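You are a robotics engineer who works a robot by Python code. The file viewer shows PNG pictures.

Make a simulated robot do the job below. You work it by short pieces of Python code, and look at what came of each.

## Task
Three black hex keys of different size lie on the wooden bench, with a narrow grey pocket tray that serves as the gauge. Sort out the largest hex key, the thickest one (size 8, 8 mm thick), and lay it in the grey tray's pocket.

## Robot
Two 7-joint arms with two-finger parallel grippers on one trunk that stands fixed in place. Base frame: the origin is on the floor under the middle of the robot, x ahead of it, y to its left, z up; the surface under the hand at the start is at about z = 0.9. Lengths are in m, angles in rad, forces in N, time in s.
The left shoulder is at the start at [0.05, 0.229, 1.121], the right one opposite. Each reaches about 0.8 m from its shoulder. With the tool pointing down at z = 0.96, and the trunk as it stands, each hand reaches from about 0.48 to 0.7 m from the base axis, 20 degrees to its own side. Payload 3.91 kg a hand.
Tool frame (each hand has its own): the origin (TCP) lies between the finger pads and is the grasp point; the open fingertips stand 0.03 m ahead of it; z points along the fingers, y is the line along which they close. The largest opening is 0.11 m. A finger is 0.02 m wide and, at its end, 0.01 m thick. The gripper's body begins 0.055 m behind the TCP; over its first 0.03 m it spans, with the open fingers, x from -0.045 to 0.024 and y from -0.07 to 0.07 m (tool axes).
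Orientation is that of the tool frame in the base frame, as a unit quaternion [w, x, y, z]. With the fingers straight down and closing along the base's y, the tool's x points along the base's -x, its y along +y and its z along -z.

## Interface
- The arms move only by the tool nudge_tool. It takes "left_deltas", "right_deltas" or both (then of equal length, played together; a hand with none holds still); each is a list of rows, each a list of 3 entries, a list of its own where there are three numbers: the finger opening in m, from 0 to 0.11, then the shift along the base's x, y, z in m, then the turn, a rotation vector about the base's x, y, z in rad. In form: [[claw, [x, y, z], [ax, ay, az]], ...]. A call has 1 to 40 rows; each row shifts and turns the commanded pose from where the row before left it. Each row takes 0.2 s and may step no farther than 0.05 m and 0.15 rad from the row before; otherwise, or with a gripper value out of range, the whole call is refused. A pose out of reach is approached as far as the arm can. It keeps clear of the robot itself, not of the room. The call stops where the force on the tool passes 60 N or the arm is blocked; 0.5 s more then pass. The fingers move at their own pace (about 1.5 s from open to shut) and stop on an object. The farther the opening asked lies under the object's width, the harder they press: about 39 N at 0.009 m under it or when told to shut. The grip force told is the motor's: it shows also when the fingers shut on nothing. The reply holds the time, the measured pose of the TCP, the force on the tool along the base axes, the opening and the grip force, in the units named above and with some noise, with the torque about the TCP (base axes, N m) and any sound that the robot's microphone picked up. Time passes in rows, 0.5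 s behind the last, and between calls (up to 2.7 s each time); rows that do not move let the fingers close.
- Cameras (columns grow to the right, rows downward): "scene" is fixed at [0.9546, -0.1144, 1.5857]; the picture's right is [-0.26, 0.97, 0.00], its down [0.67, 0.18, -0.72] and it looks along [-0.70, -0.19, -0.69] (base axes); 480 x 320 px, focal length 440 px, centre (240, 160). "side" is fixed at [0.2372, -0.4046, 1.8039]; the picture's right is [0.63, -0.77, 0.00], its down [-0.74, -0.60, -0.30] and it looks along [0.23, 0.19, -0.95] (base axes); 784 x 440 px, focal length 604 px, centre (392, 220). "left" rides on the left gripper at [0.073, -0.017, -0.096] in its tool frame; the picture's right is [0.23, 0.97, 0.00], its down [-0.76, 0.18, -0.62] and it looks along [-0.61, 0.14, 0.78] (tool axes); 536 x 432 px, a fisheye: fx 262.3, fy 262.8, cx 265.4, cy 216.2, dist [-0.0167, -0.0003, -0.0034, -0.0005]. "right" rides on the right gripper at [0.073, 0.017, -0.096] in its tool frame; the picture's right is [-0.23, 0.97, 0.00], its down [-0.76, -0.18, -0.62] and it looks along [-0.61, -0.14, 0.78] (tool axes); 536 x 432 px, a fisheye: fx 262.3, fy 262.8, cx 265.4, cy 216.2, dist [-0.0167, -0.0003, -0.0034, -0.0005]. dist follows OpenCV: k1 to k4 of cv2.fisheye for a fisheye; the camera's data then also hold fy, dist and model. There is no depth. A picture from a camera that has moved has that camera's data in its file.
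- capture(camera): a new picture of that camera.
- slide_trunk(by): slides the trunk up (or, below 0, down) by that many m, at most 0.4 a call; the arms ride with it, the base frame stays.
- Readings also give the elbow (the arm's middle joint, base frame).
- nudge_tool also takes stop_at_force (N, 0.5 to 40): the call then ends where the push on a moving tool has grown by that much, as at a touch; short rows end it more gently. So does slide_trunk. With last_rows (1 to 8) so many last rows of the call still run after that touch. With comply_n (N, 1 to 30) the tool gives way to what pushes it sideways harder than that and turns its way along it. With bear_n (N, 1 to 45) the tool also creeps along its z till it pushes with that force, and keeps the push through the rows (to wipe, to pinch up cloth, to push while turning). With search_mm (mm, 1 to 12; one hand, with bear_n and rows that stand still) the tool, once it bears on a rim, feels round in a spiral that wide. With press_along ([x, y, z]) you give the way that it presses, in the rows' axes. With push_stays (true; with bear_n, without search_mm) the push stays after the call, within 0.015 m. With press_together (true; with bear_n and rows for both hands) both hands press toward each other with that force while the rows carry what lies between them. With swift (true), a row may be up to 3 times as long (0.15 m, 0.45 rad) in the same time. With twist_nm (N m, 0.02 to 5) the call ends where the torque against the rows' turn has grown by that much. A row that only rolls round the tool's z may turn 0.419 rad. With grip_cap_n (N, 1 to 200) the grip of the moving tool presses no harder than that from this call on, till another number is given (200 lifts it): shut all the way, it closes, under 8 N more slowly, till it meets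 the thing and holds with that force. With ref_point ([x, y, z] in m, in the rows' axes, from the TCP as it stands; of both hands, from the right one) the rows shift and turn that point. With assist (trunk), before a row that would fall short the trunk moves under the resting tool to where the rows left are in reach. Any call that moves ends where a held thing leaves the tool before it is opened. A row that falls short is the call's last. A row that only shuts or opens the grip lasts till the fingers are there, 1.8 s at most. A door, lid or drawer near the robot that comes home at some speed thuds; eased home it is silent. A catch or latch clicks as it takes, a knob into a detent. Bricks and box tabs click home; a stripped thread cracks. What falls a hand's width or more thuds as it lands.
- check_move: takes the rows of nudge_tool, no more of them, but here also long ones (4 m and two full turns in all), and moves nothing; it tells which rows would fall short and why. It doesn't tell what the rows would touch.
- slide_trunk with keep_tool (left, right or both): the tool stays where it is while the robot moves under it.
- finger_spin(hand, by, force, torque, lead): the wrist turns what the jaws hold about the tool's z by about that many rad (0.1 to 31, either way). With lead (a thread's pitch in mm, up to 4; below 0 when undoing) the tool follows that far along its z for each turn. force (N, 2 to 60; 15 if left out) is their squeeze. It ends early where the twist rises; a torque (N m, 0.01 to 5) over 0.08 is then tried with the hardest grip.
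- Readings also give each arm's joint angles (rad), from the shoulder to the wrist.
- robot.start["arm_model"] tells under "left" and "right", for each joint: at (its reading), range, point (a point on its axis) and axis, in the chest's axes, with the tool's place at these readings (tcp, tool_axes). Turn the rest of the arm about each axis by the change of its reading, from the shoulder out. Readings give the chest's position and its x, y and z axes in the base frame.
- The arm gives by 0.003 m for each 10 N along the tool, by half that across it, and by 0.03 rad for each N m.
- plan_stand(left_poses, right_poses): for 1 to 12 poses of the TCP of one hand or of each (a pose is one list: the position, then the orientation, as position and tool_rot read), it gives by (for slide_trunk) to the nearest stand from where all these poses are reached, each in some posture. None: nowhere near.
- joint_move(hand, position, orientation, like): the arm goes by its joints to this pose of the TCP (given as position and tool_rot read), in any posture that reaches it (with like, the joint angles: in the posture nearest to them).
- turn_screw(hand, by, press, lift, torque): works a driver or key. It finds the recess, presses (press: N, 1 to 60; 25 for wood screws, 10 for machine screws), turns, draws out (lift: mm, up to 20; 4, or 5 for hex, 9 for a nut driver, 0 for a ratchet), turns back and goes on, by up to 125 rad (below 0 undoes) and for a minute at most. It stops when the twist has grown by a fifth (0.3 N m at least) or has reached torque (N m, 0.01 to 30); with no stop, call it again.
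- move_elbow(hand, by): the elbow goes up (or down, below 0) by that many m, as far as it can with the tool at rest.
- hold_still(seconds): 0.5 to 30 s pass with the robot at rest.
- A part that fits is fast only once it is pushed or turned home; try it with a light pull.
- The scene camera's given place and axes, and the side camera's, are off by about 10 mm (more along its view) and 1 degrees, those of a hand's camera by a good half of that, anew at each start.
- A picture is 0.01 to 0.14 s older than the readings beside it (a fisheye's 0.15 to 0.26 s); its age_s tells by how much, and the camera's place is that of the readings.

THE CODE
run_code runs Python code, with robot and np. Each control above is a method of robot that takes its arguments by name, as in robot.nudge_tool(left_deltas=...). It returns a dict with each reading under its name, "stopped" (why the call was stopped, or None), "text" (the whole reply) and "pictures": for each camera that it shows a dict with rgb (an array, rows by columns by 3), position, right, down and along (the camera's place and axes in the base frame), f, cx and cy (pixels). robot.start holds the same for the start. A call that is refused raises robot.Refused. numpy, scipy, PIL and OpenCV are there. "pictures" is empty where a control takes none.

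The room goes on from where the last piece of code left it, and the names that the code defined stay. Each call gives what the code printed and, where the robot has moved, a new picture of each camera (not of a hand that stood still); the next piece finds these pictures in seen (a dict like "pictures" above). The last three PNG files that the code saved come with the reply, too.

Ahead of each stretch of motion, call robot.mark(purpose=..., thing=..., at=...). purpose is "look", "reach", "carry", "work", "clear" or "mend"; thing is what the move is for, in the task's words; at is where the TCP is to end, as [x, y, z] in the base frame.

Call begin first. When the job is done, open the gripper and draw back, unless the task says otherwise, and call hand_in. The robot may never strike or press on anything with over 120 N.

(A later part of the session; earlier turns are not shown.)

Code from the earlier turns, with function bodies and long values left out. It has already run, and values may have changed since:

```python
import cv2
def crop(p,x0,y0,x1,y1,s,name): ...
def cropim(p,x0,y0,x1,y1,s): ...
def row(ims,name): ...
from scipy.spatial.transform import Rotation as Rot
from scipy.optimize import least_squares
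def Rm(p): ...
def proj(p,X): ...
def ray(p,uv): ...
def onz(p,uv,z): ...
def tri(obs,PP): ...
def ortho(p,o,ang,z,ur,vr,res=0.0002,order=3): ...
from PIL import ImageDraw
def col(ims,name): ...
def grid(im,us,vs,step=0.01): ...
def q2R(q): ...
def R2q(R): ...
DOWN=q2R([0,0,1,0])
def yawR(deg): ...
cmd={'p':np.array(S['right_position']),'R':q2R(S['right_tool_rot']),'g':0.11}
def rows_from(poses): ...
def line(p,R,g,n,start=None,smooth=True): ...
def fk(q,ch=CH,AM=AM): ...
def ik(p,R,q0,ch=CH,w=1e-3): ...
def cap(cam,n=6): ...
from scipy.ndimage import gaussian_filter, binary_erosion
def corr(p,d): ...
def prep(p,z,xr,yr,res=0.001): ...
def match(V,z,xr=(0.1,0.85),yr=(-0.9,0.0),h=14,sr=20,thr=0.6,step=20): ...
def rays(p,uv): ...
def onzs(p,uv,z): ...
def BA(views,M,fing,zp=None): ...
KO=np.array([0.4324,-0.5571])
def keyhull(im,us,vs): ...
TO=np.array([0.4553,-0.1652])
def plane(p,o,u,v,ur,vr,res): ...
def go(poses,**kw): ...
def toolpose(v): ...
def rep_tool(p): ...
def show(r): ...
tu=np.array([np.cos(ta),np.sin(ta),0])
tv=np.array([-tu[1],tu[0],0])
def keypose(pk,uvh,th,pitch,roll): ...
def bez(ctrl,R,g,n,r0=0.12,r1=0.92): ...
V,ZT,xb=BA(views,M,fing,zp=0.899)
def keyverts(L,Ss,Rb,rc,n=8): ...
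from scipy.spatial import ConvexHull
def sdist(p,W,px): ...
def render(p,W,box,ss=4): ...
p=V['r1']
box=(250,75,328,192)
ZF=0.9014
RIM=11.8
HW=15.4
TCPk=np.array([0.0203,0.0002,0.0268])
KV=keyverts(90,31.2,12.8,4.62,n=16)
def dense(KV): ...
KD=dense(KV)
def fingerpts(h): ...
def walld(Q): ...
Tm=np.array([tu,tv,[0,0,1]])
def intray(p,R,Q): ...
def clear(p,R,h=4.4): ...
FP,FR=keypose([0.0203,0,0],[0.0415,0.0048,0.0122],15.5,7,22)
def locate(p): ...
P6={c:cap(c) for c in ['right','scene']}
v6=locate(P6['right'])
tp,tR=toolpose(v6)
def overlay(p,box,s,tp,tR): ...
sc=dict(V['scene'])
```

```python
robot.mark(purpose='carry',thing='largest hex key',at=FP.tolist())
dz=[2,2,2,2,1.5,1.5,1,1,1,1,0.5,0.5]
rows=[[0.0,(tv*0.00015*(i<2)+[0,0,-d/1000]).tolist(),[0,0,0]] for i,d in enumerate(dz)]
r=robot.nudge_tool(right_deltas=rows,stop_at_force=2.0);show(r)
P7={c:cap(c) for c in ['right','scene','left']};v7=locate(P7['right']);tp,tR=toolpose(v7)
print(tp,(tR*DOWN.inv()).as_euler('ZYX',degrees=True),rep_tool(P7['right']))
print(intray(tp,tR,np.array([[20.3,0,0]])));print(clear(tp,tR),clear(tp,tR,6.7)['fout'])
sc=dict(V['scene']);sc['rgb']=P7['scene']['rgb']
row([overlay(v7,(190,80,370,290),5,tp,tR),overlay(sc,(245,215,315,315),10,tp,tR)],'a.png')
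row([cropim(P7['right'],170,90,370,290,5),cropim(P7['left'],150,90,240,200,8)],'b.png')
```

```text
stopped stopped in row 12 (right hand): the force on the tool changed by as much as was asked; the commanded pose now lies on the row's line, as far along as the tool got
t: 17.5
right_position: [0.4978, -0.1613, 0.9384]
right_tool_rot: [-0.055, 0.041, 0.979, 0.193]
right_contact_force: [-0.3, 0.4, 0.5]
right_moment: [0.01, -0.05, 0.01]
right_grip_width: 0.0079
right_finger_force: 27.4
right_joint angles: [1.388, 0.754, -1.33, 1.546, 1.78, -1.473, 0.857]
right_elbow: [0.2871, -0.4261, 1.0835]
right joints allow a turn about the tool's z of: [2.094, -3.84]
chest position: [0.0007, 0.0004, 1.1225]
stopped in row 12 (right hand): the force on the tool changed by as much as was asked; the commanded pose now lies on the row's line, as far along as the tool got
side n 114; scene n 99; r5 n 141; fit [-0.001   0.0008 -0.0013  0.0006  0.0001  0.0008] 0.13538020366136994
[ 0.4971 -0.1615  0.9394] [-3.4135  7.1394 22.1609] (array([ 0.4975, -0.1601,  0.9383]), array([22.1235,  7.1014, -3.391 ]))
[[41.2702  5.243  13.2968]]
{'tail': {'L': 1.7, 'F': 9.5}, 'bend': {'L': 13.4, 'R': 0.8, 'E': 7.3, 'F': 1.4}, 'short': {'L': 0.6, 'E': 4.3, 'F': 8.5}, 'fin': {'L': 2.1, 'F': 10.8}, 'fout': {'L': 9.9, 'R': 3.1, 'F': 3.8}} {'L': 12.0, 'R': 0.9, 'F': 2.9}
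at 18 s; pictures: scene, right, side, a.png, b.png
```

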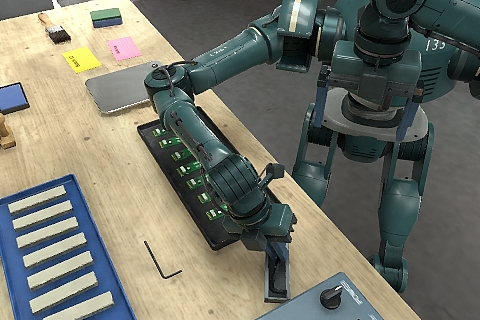

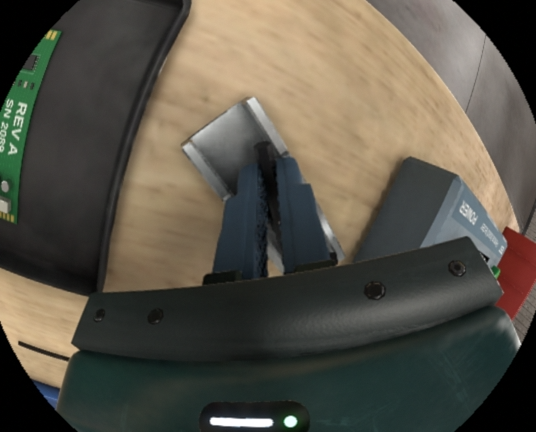

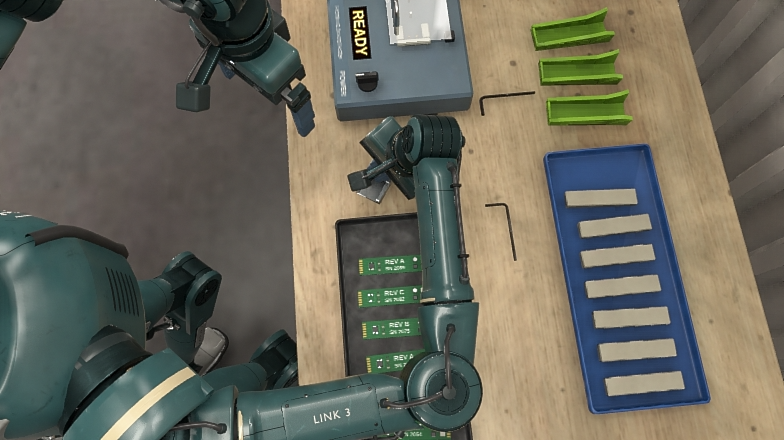

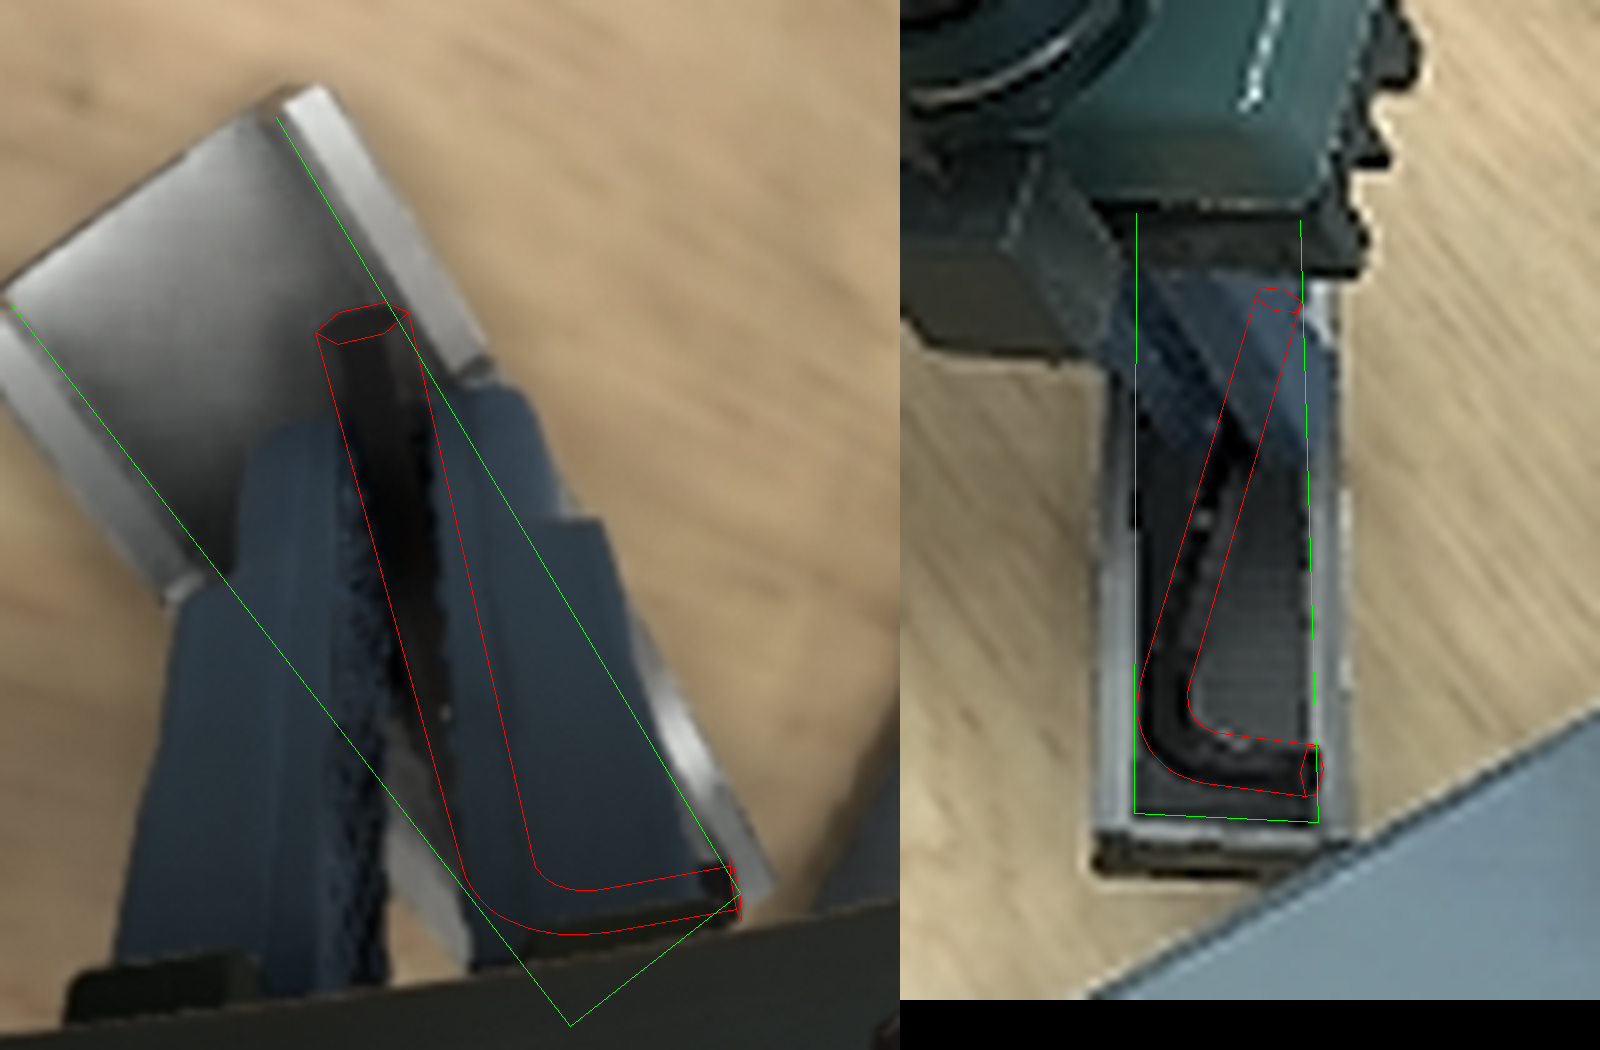

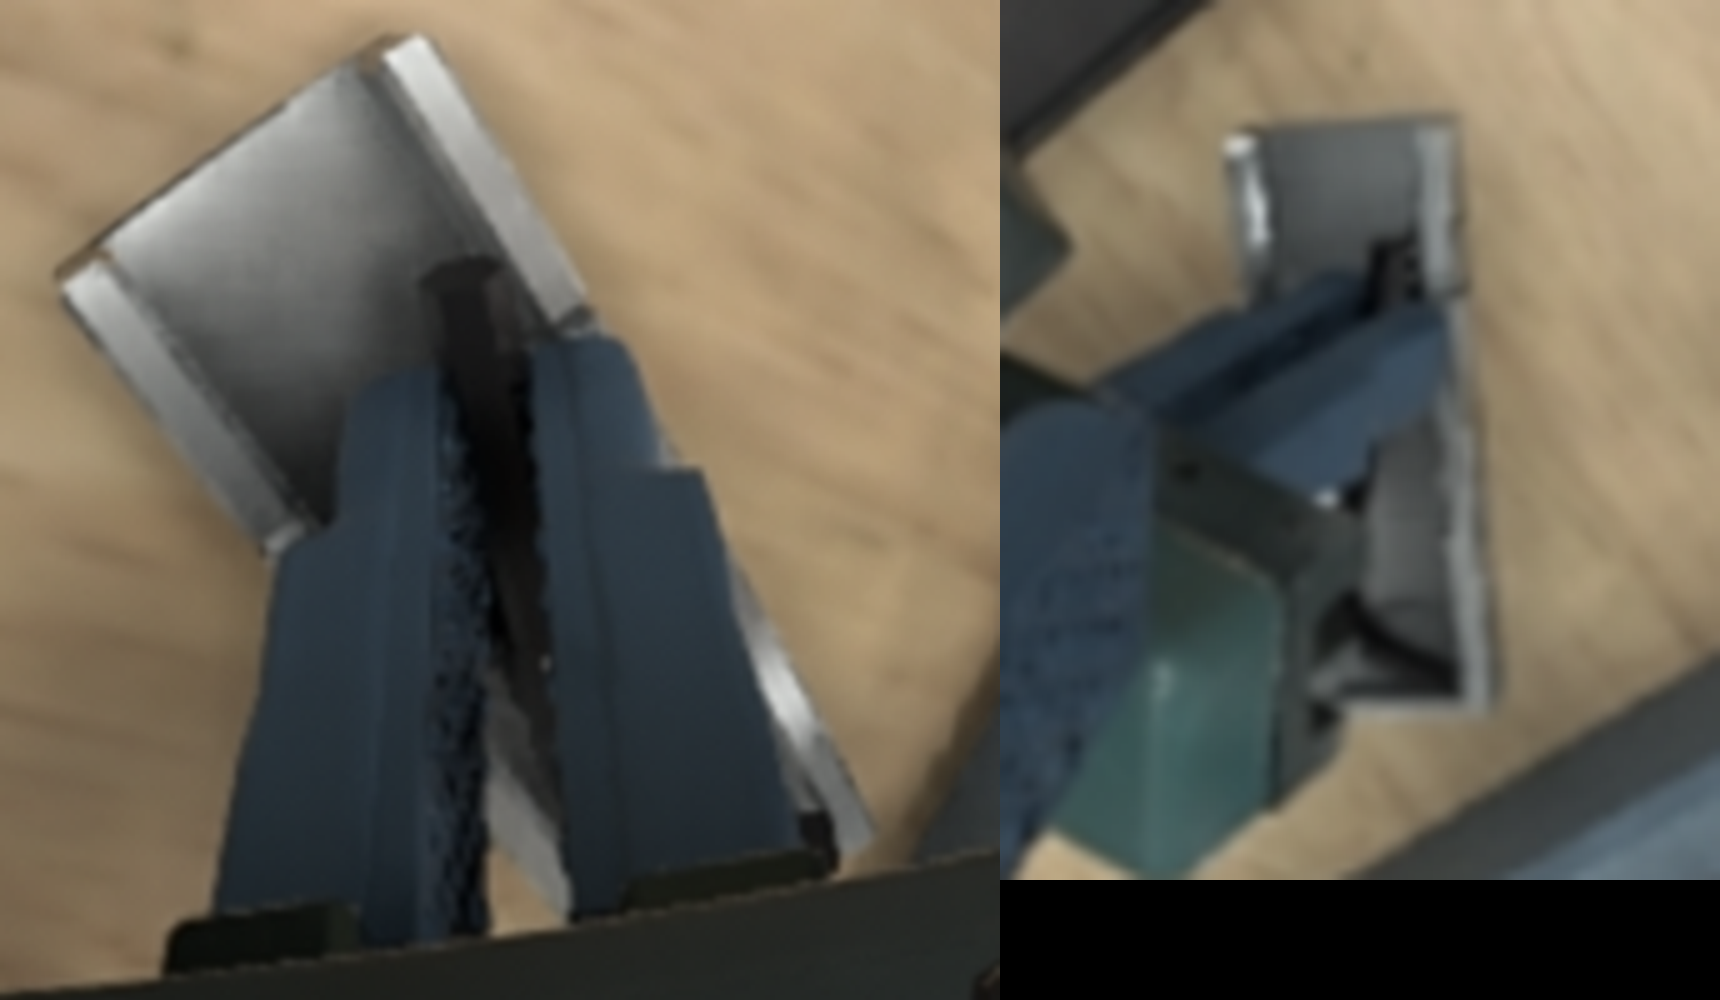

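```python
robot.mark(purpose='clear',thing='largest hex key',at=[0.4973,-0.1613,0.9386])
r=robot.nudge_tool(right_deltas=[[0.0135,[0,0,0],[0,0,0]]]);show(r)
P8={c:cap(c) for c in ['right','scene','left']}
row([cropim(P8['right'],170,90,370,290,5),cropim(P8['scene'],245,215,315,315,10)],'a.png')
```

```text
stopped None
t: 18.1
right_position: [0.4977, -0.1612, 0.9385]
right_tool_rot: [-0.055, 0.041, 0.979, 0.193]
right_contact_force: [-0.4, -0.8, 0.9]
right_mean force: [-0.26, 0.1, 0.66]
right_moment: [0.01, -0.02, 0.0]
right_grip_width: 0.0136
right_finger_force: 0.1
right_joint angles: [1.388, 0.754, -1.33, 1.548, 1.78, -1.473, 0.857]
right_elbow: [0.2871, -0.4261, 1.0835]
right joints allow a turn about the tool's z of: [2.094, -3.84]
chest position: [0.0007, 0.0004, 1.1225]
at 18 s; pictures: scene, right, side, a.png
```

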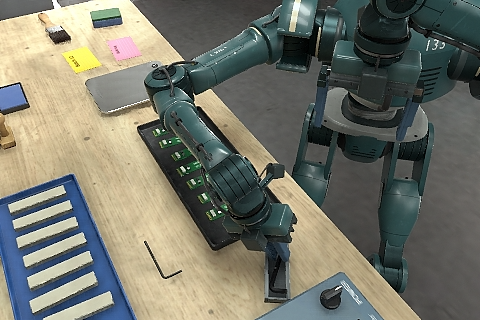

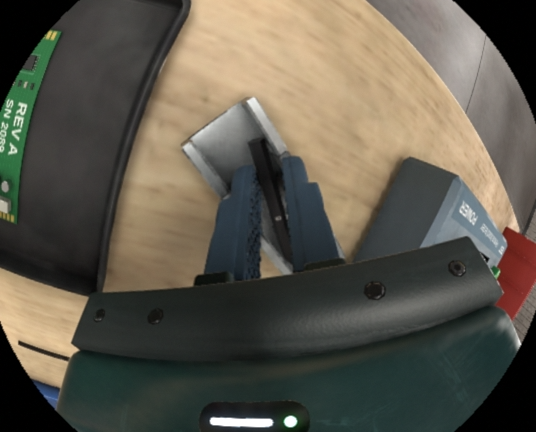

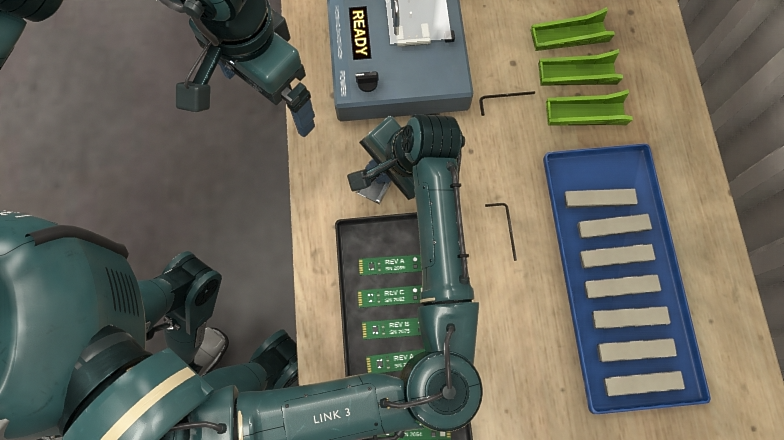

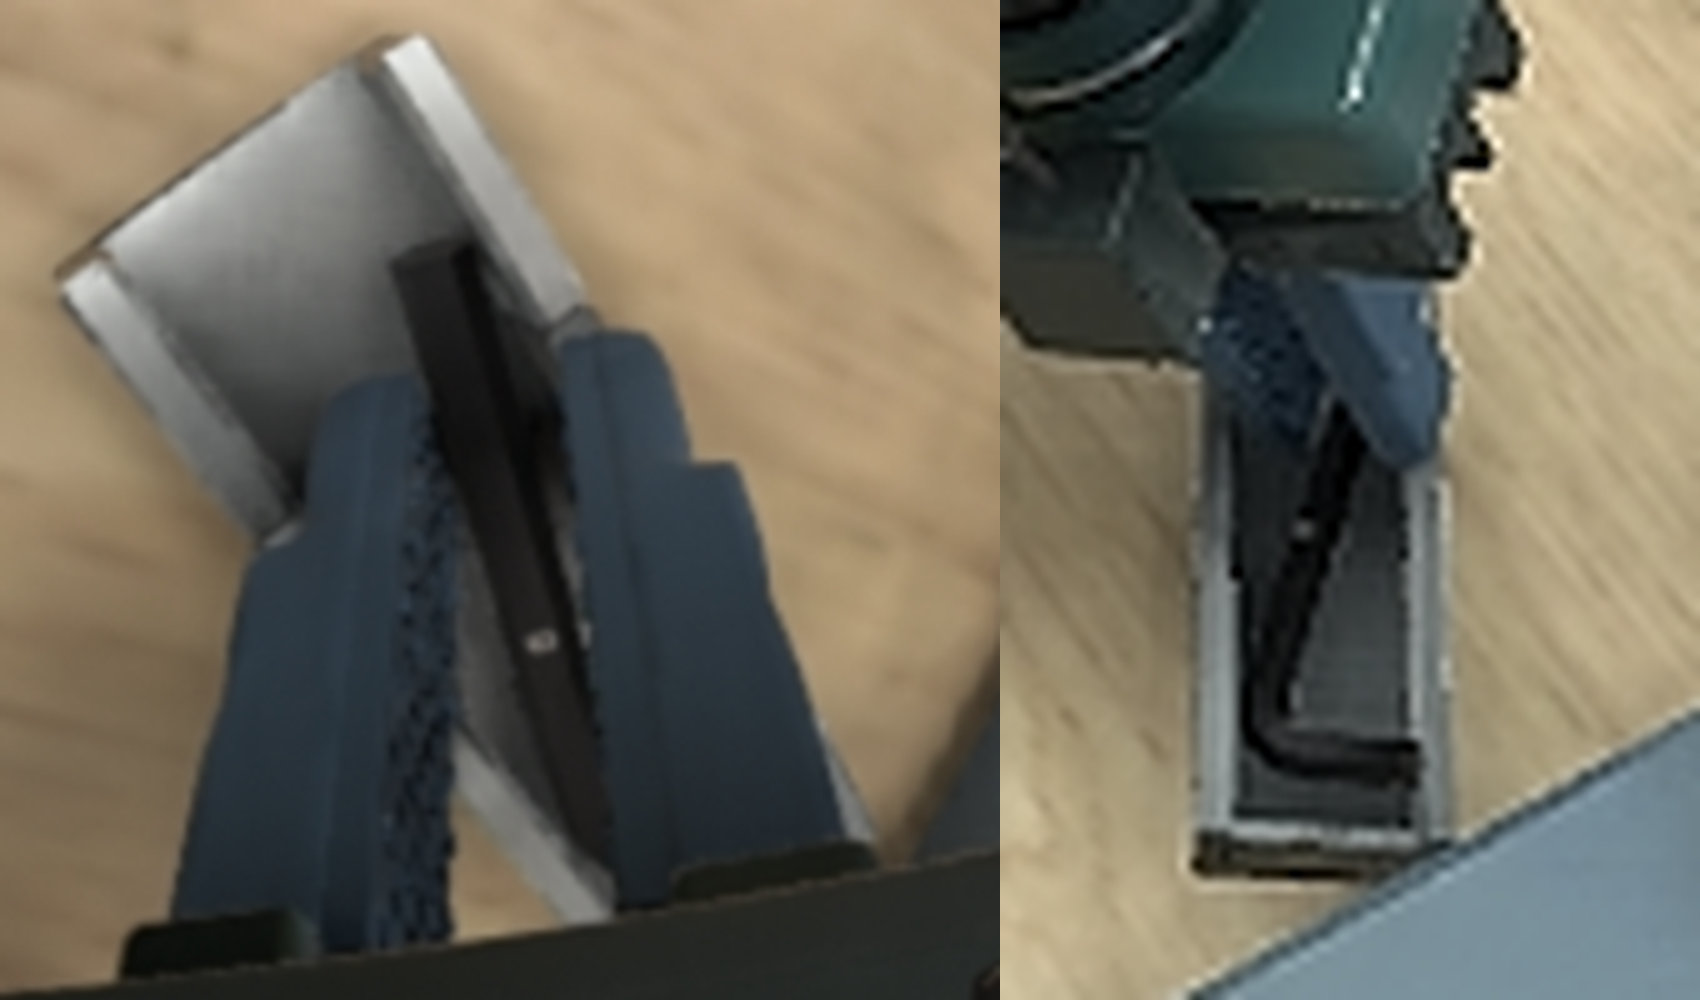

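```python
cmd.update(p=np.array([0.4973,-0.1610,0.9385]),R=FR,g=0.0135)
p0=cmd['p'];END=p0+[0.0,-0.035,0.11]
ps=bez([p0,p0+[0.001,-0.010,0.04],END],Rot.from_euler('ZYX',[-3.4,3,10],degrees=True)*DOWN,0.0135,9,0.25,1.0)
ps=[(p,R,0.0135 if p[2]-p0[2]<0.04 else 0.08) for p,R,g in ps]
robot.mark(purpose='clear',thing='largest hex key',at=END.tolist())
r=go(ps)
P9={c:cap(c) for c in ['right','scene','left','side']}
row([cropim(P9['right'],200,50,360,230,6),cropim(P9['scene'],245,215,315,315,10)],'a.png')
```

```text
stopped None | cmd [ 0.4973 -0.196   1.0485] [-0.0235  0.0318  0.9953  0.0879]
t: 20.2
right_position: [0.4964, -0.196, 1.049]
right_tool_rot: [-0.025, 0.032, 0.995, 0.088]
right_contact_force: [-0.3, 0.1, 0.3]
right_moment: [-0.02, -0.03, 0.0]
right_grip_width: 0.0796
right_finger_force: 0.0
right_joint angles: [1.628, 0.73, -1.297, 1.522, 1.759, -1.784, 0.909]
right_elbow: [0.2942, -0.4218, 1.1401]
right joints allow a turn about the tool's z of: [2.094, -3.84]
chest position: [0.0007, 0.0004, 1.1225]
at 20 s; pictures: scene, right, side, a.png
```

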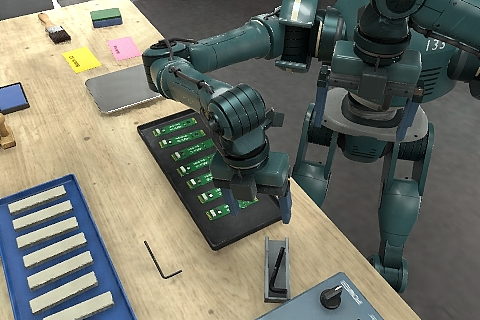

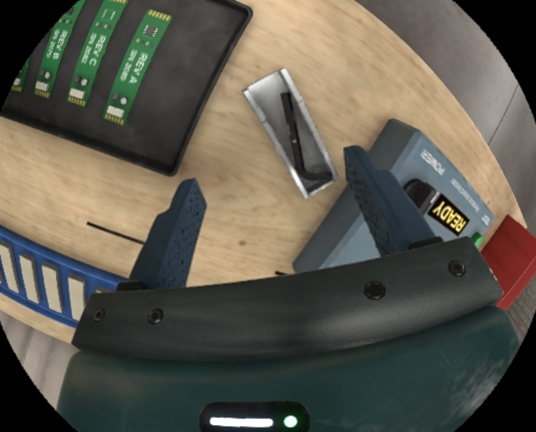

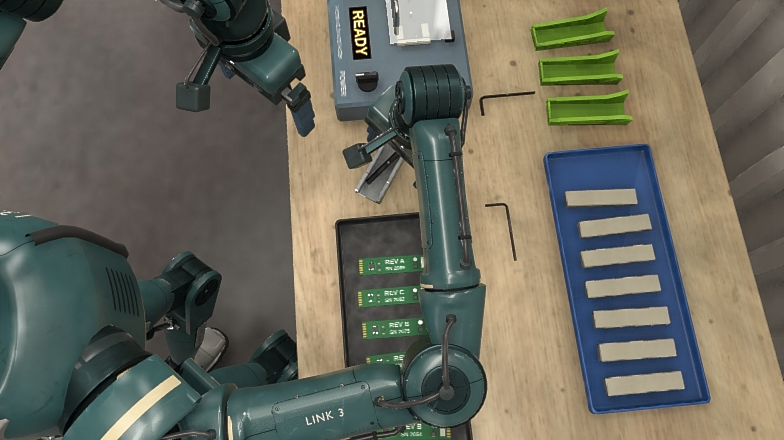

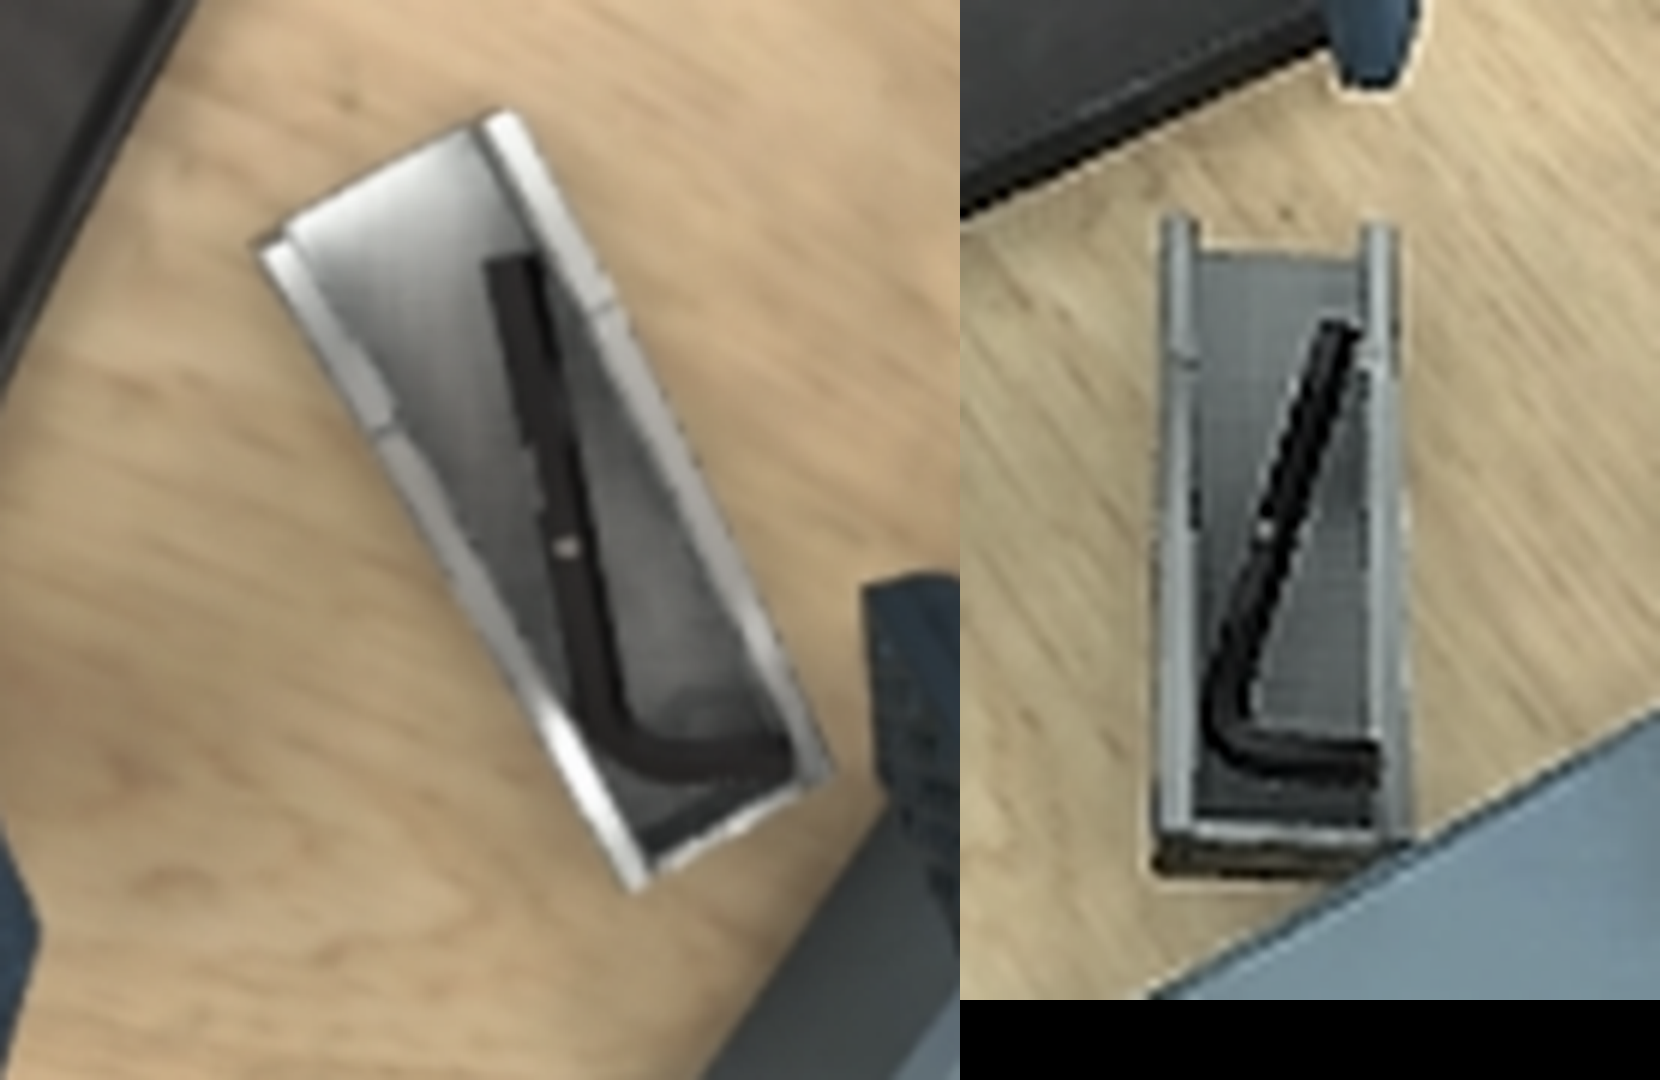

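```python
v9=locate(P9['right']);W={'r':v9}
for c in ['scene','left','side']:W[c]=dict(V[c]);W[c]['rgb']=P9[c]['rgb']
for n,o in {'stamp':{'r':(200+567/6,50+546/6),'scene':(245+30.5,215+52.8)},'tail':{'r':(200+514/6,50+260/6),'scene':(245+38.0,215+33.0)},'short':{'r':(200+793/6,50+755/6),'scene':(245+41.5,215+76.6)}}.items():
    X=tri(o,W);print(n,(X-np.r_[TO,ZF])@Tm.T*1000)
tp,tR=keypose([0.0203,0,0],[0.0412,0.0055,0.0046],15.0,0,22);print(clear(tp,tR))
row([overlay(v9,(235,60,345,205),6,tp,tR),overlay(W['scene'],(255,230,300,310),10,tp,tR),overlay(W['left'],(170,95,225,190),9,tp,tR)],'a.png')
```

```text
side n 252; scene n 195; r5 n 156; fit [-0.0008 -0.0028  0.0012  0.0008  0.0003  0.0001] 0.10852405747603655
stamp [66.4074 -2.8872  8.9841]
tail [22.1422 11.4414  6.7104]
short [116.2956  14.6146  16.6722]
{'tail': {'L': 0.5, 'F': 0.0}, 'bend': {'L': 12.6, 'R': 1.4, 'E': 7.5, 'F': 0.0}, 'short': {'L': 0.0, 'E': 5.2, 'F': 8.7}, 'fin': {'L': -3.0, 'F': 3.4}, 'fout': {'L': 9.9, 'R': 0.7, 'F': -3.7}}
at 20 s; pictures: a.png
```

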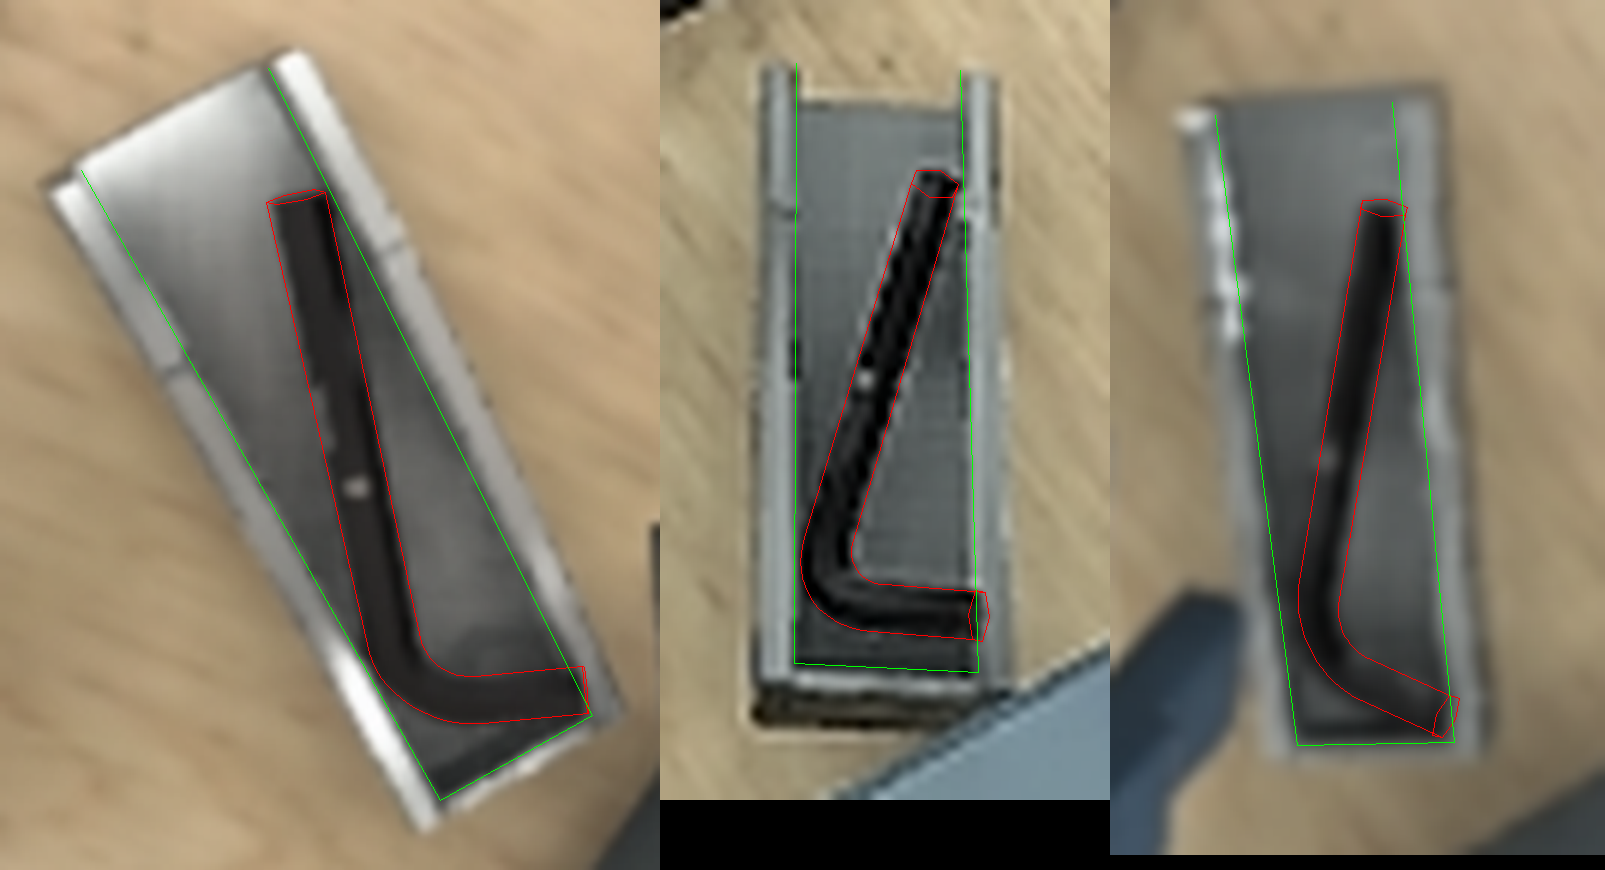

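Request:
hand_in()

```text
Handed in.
```

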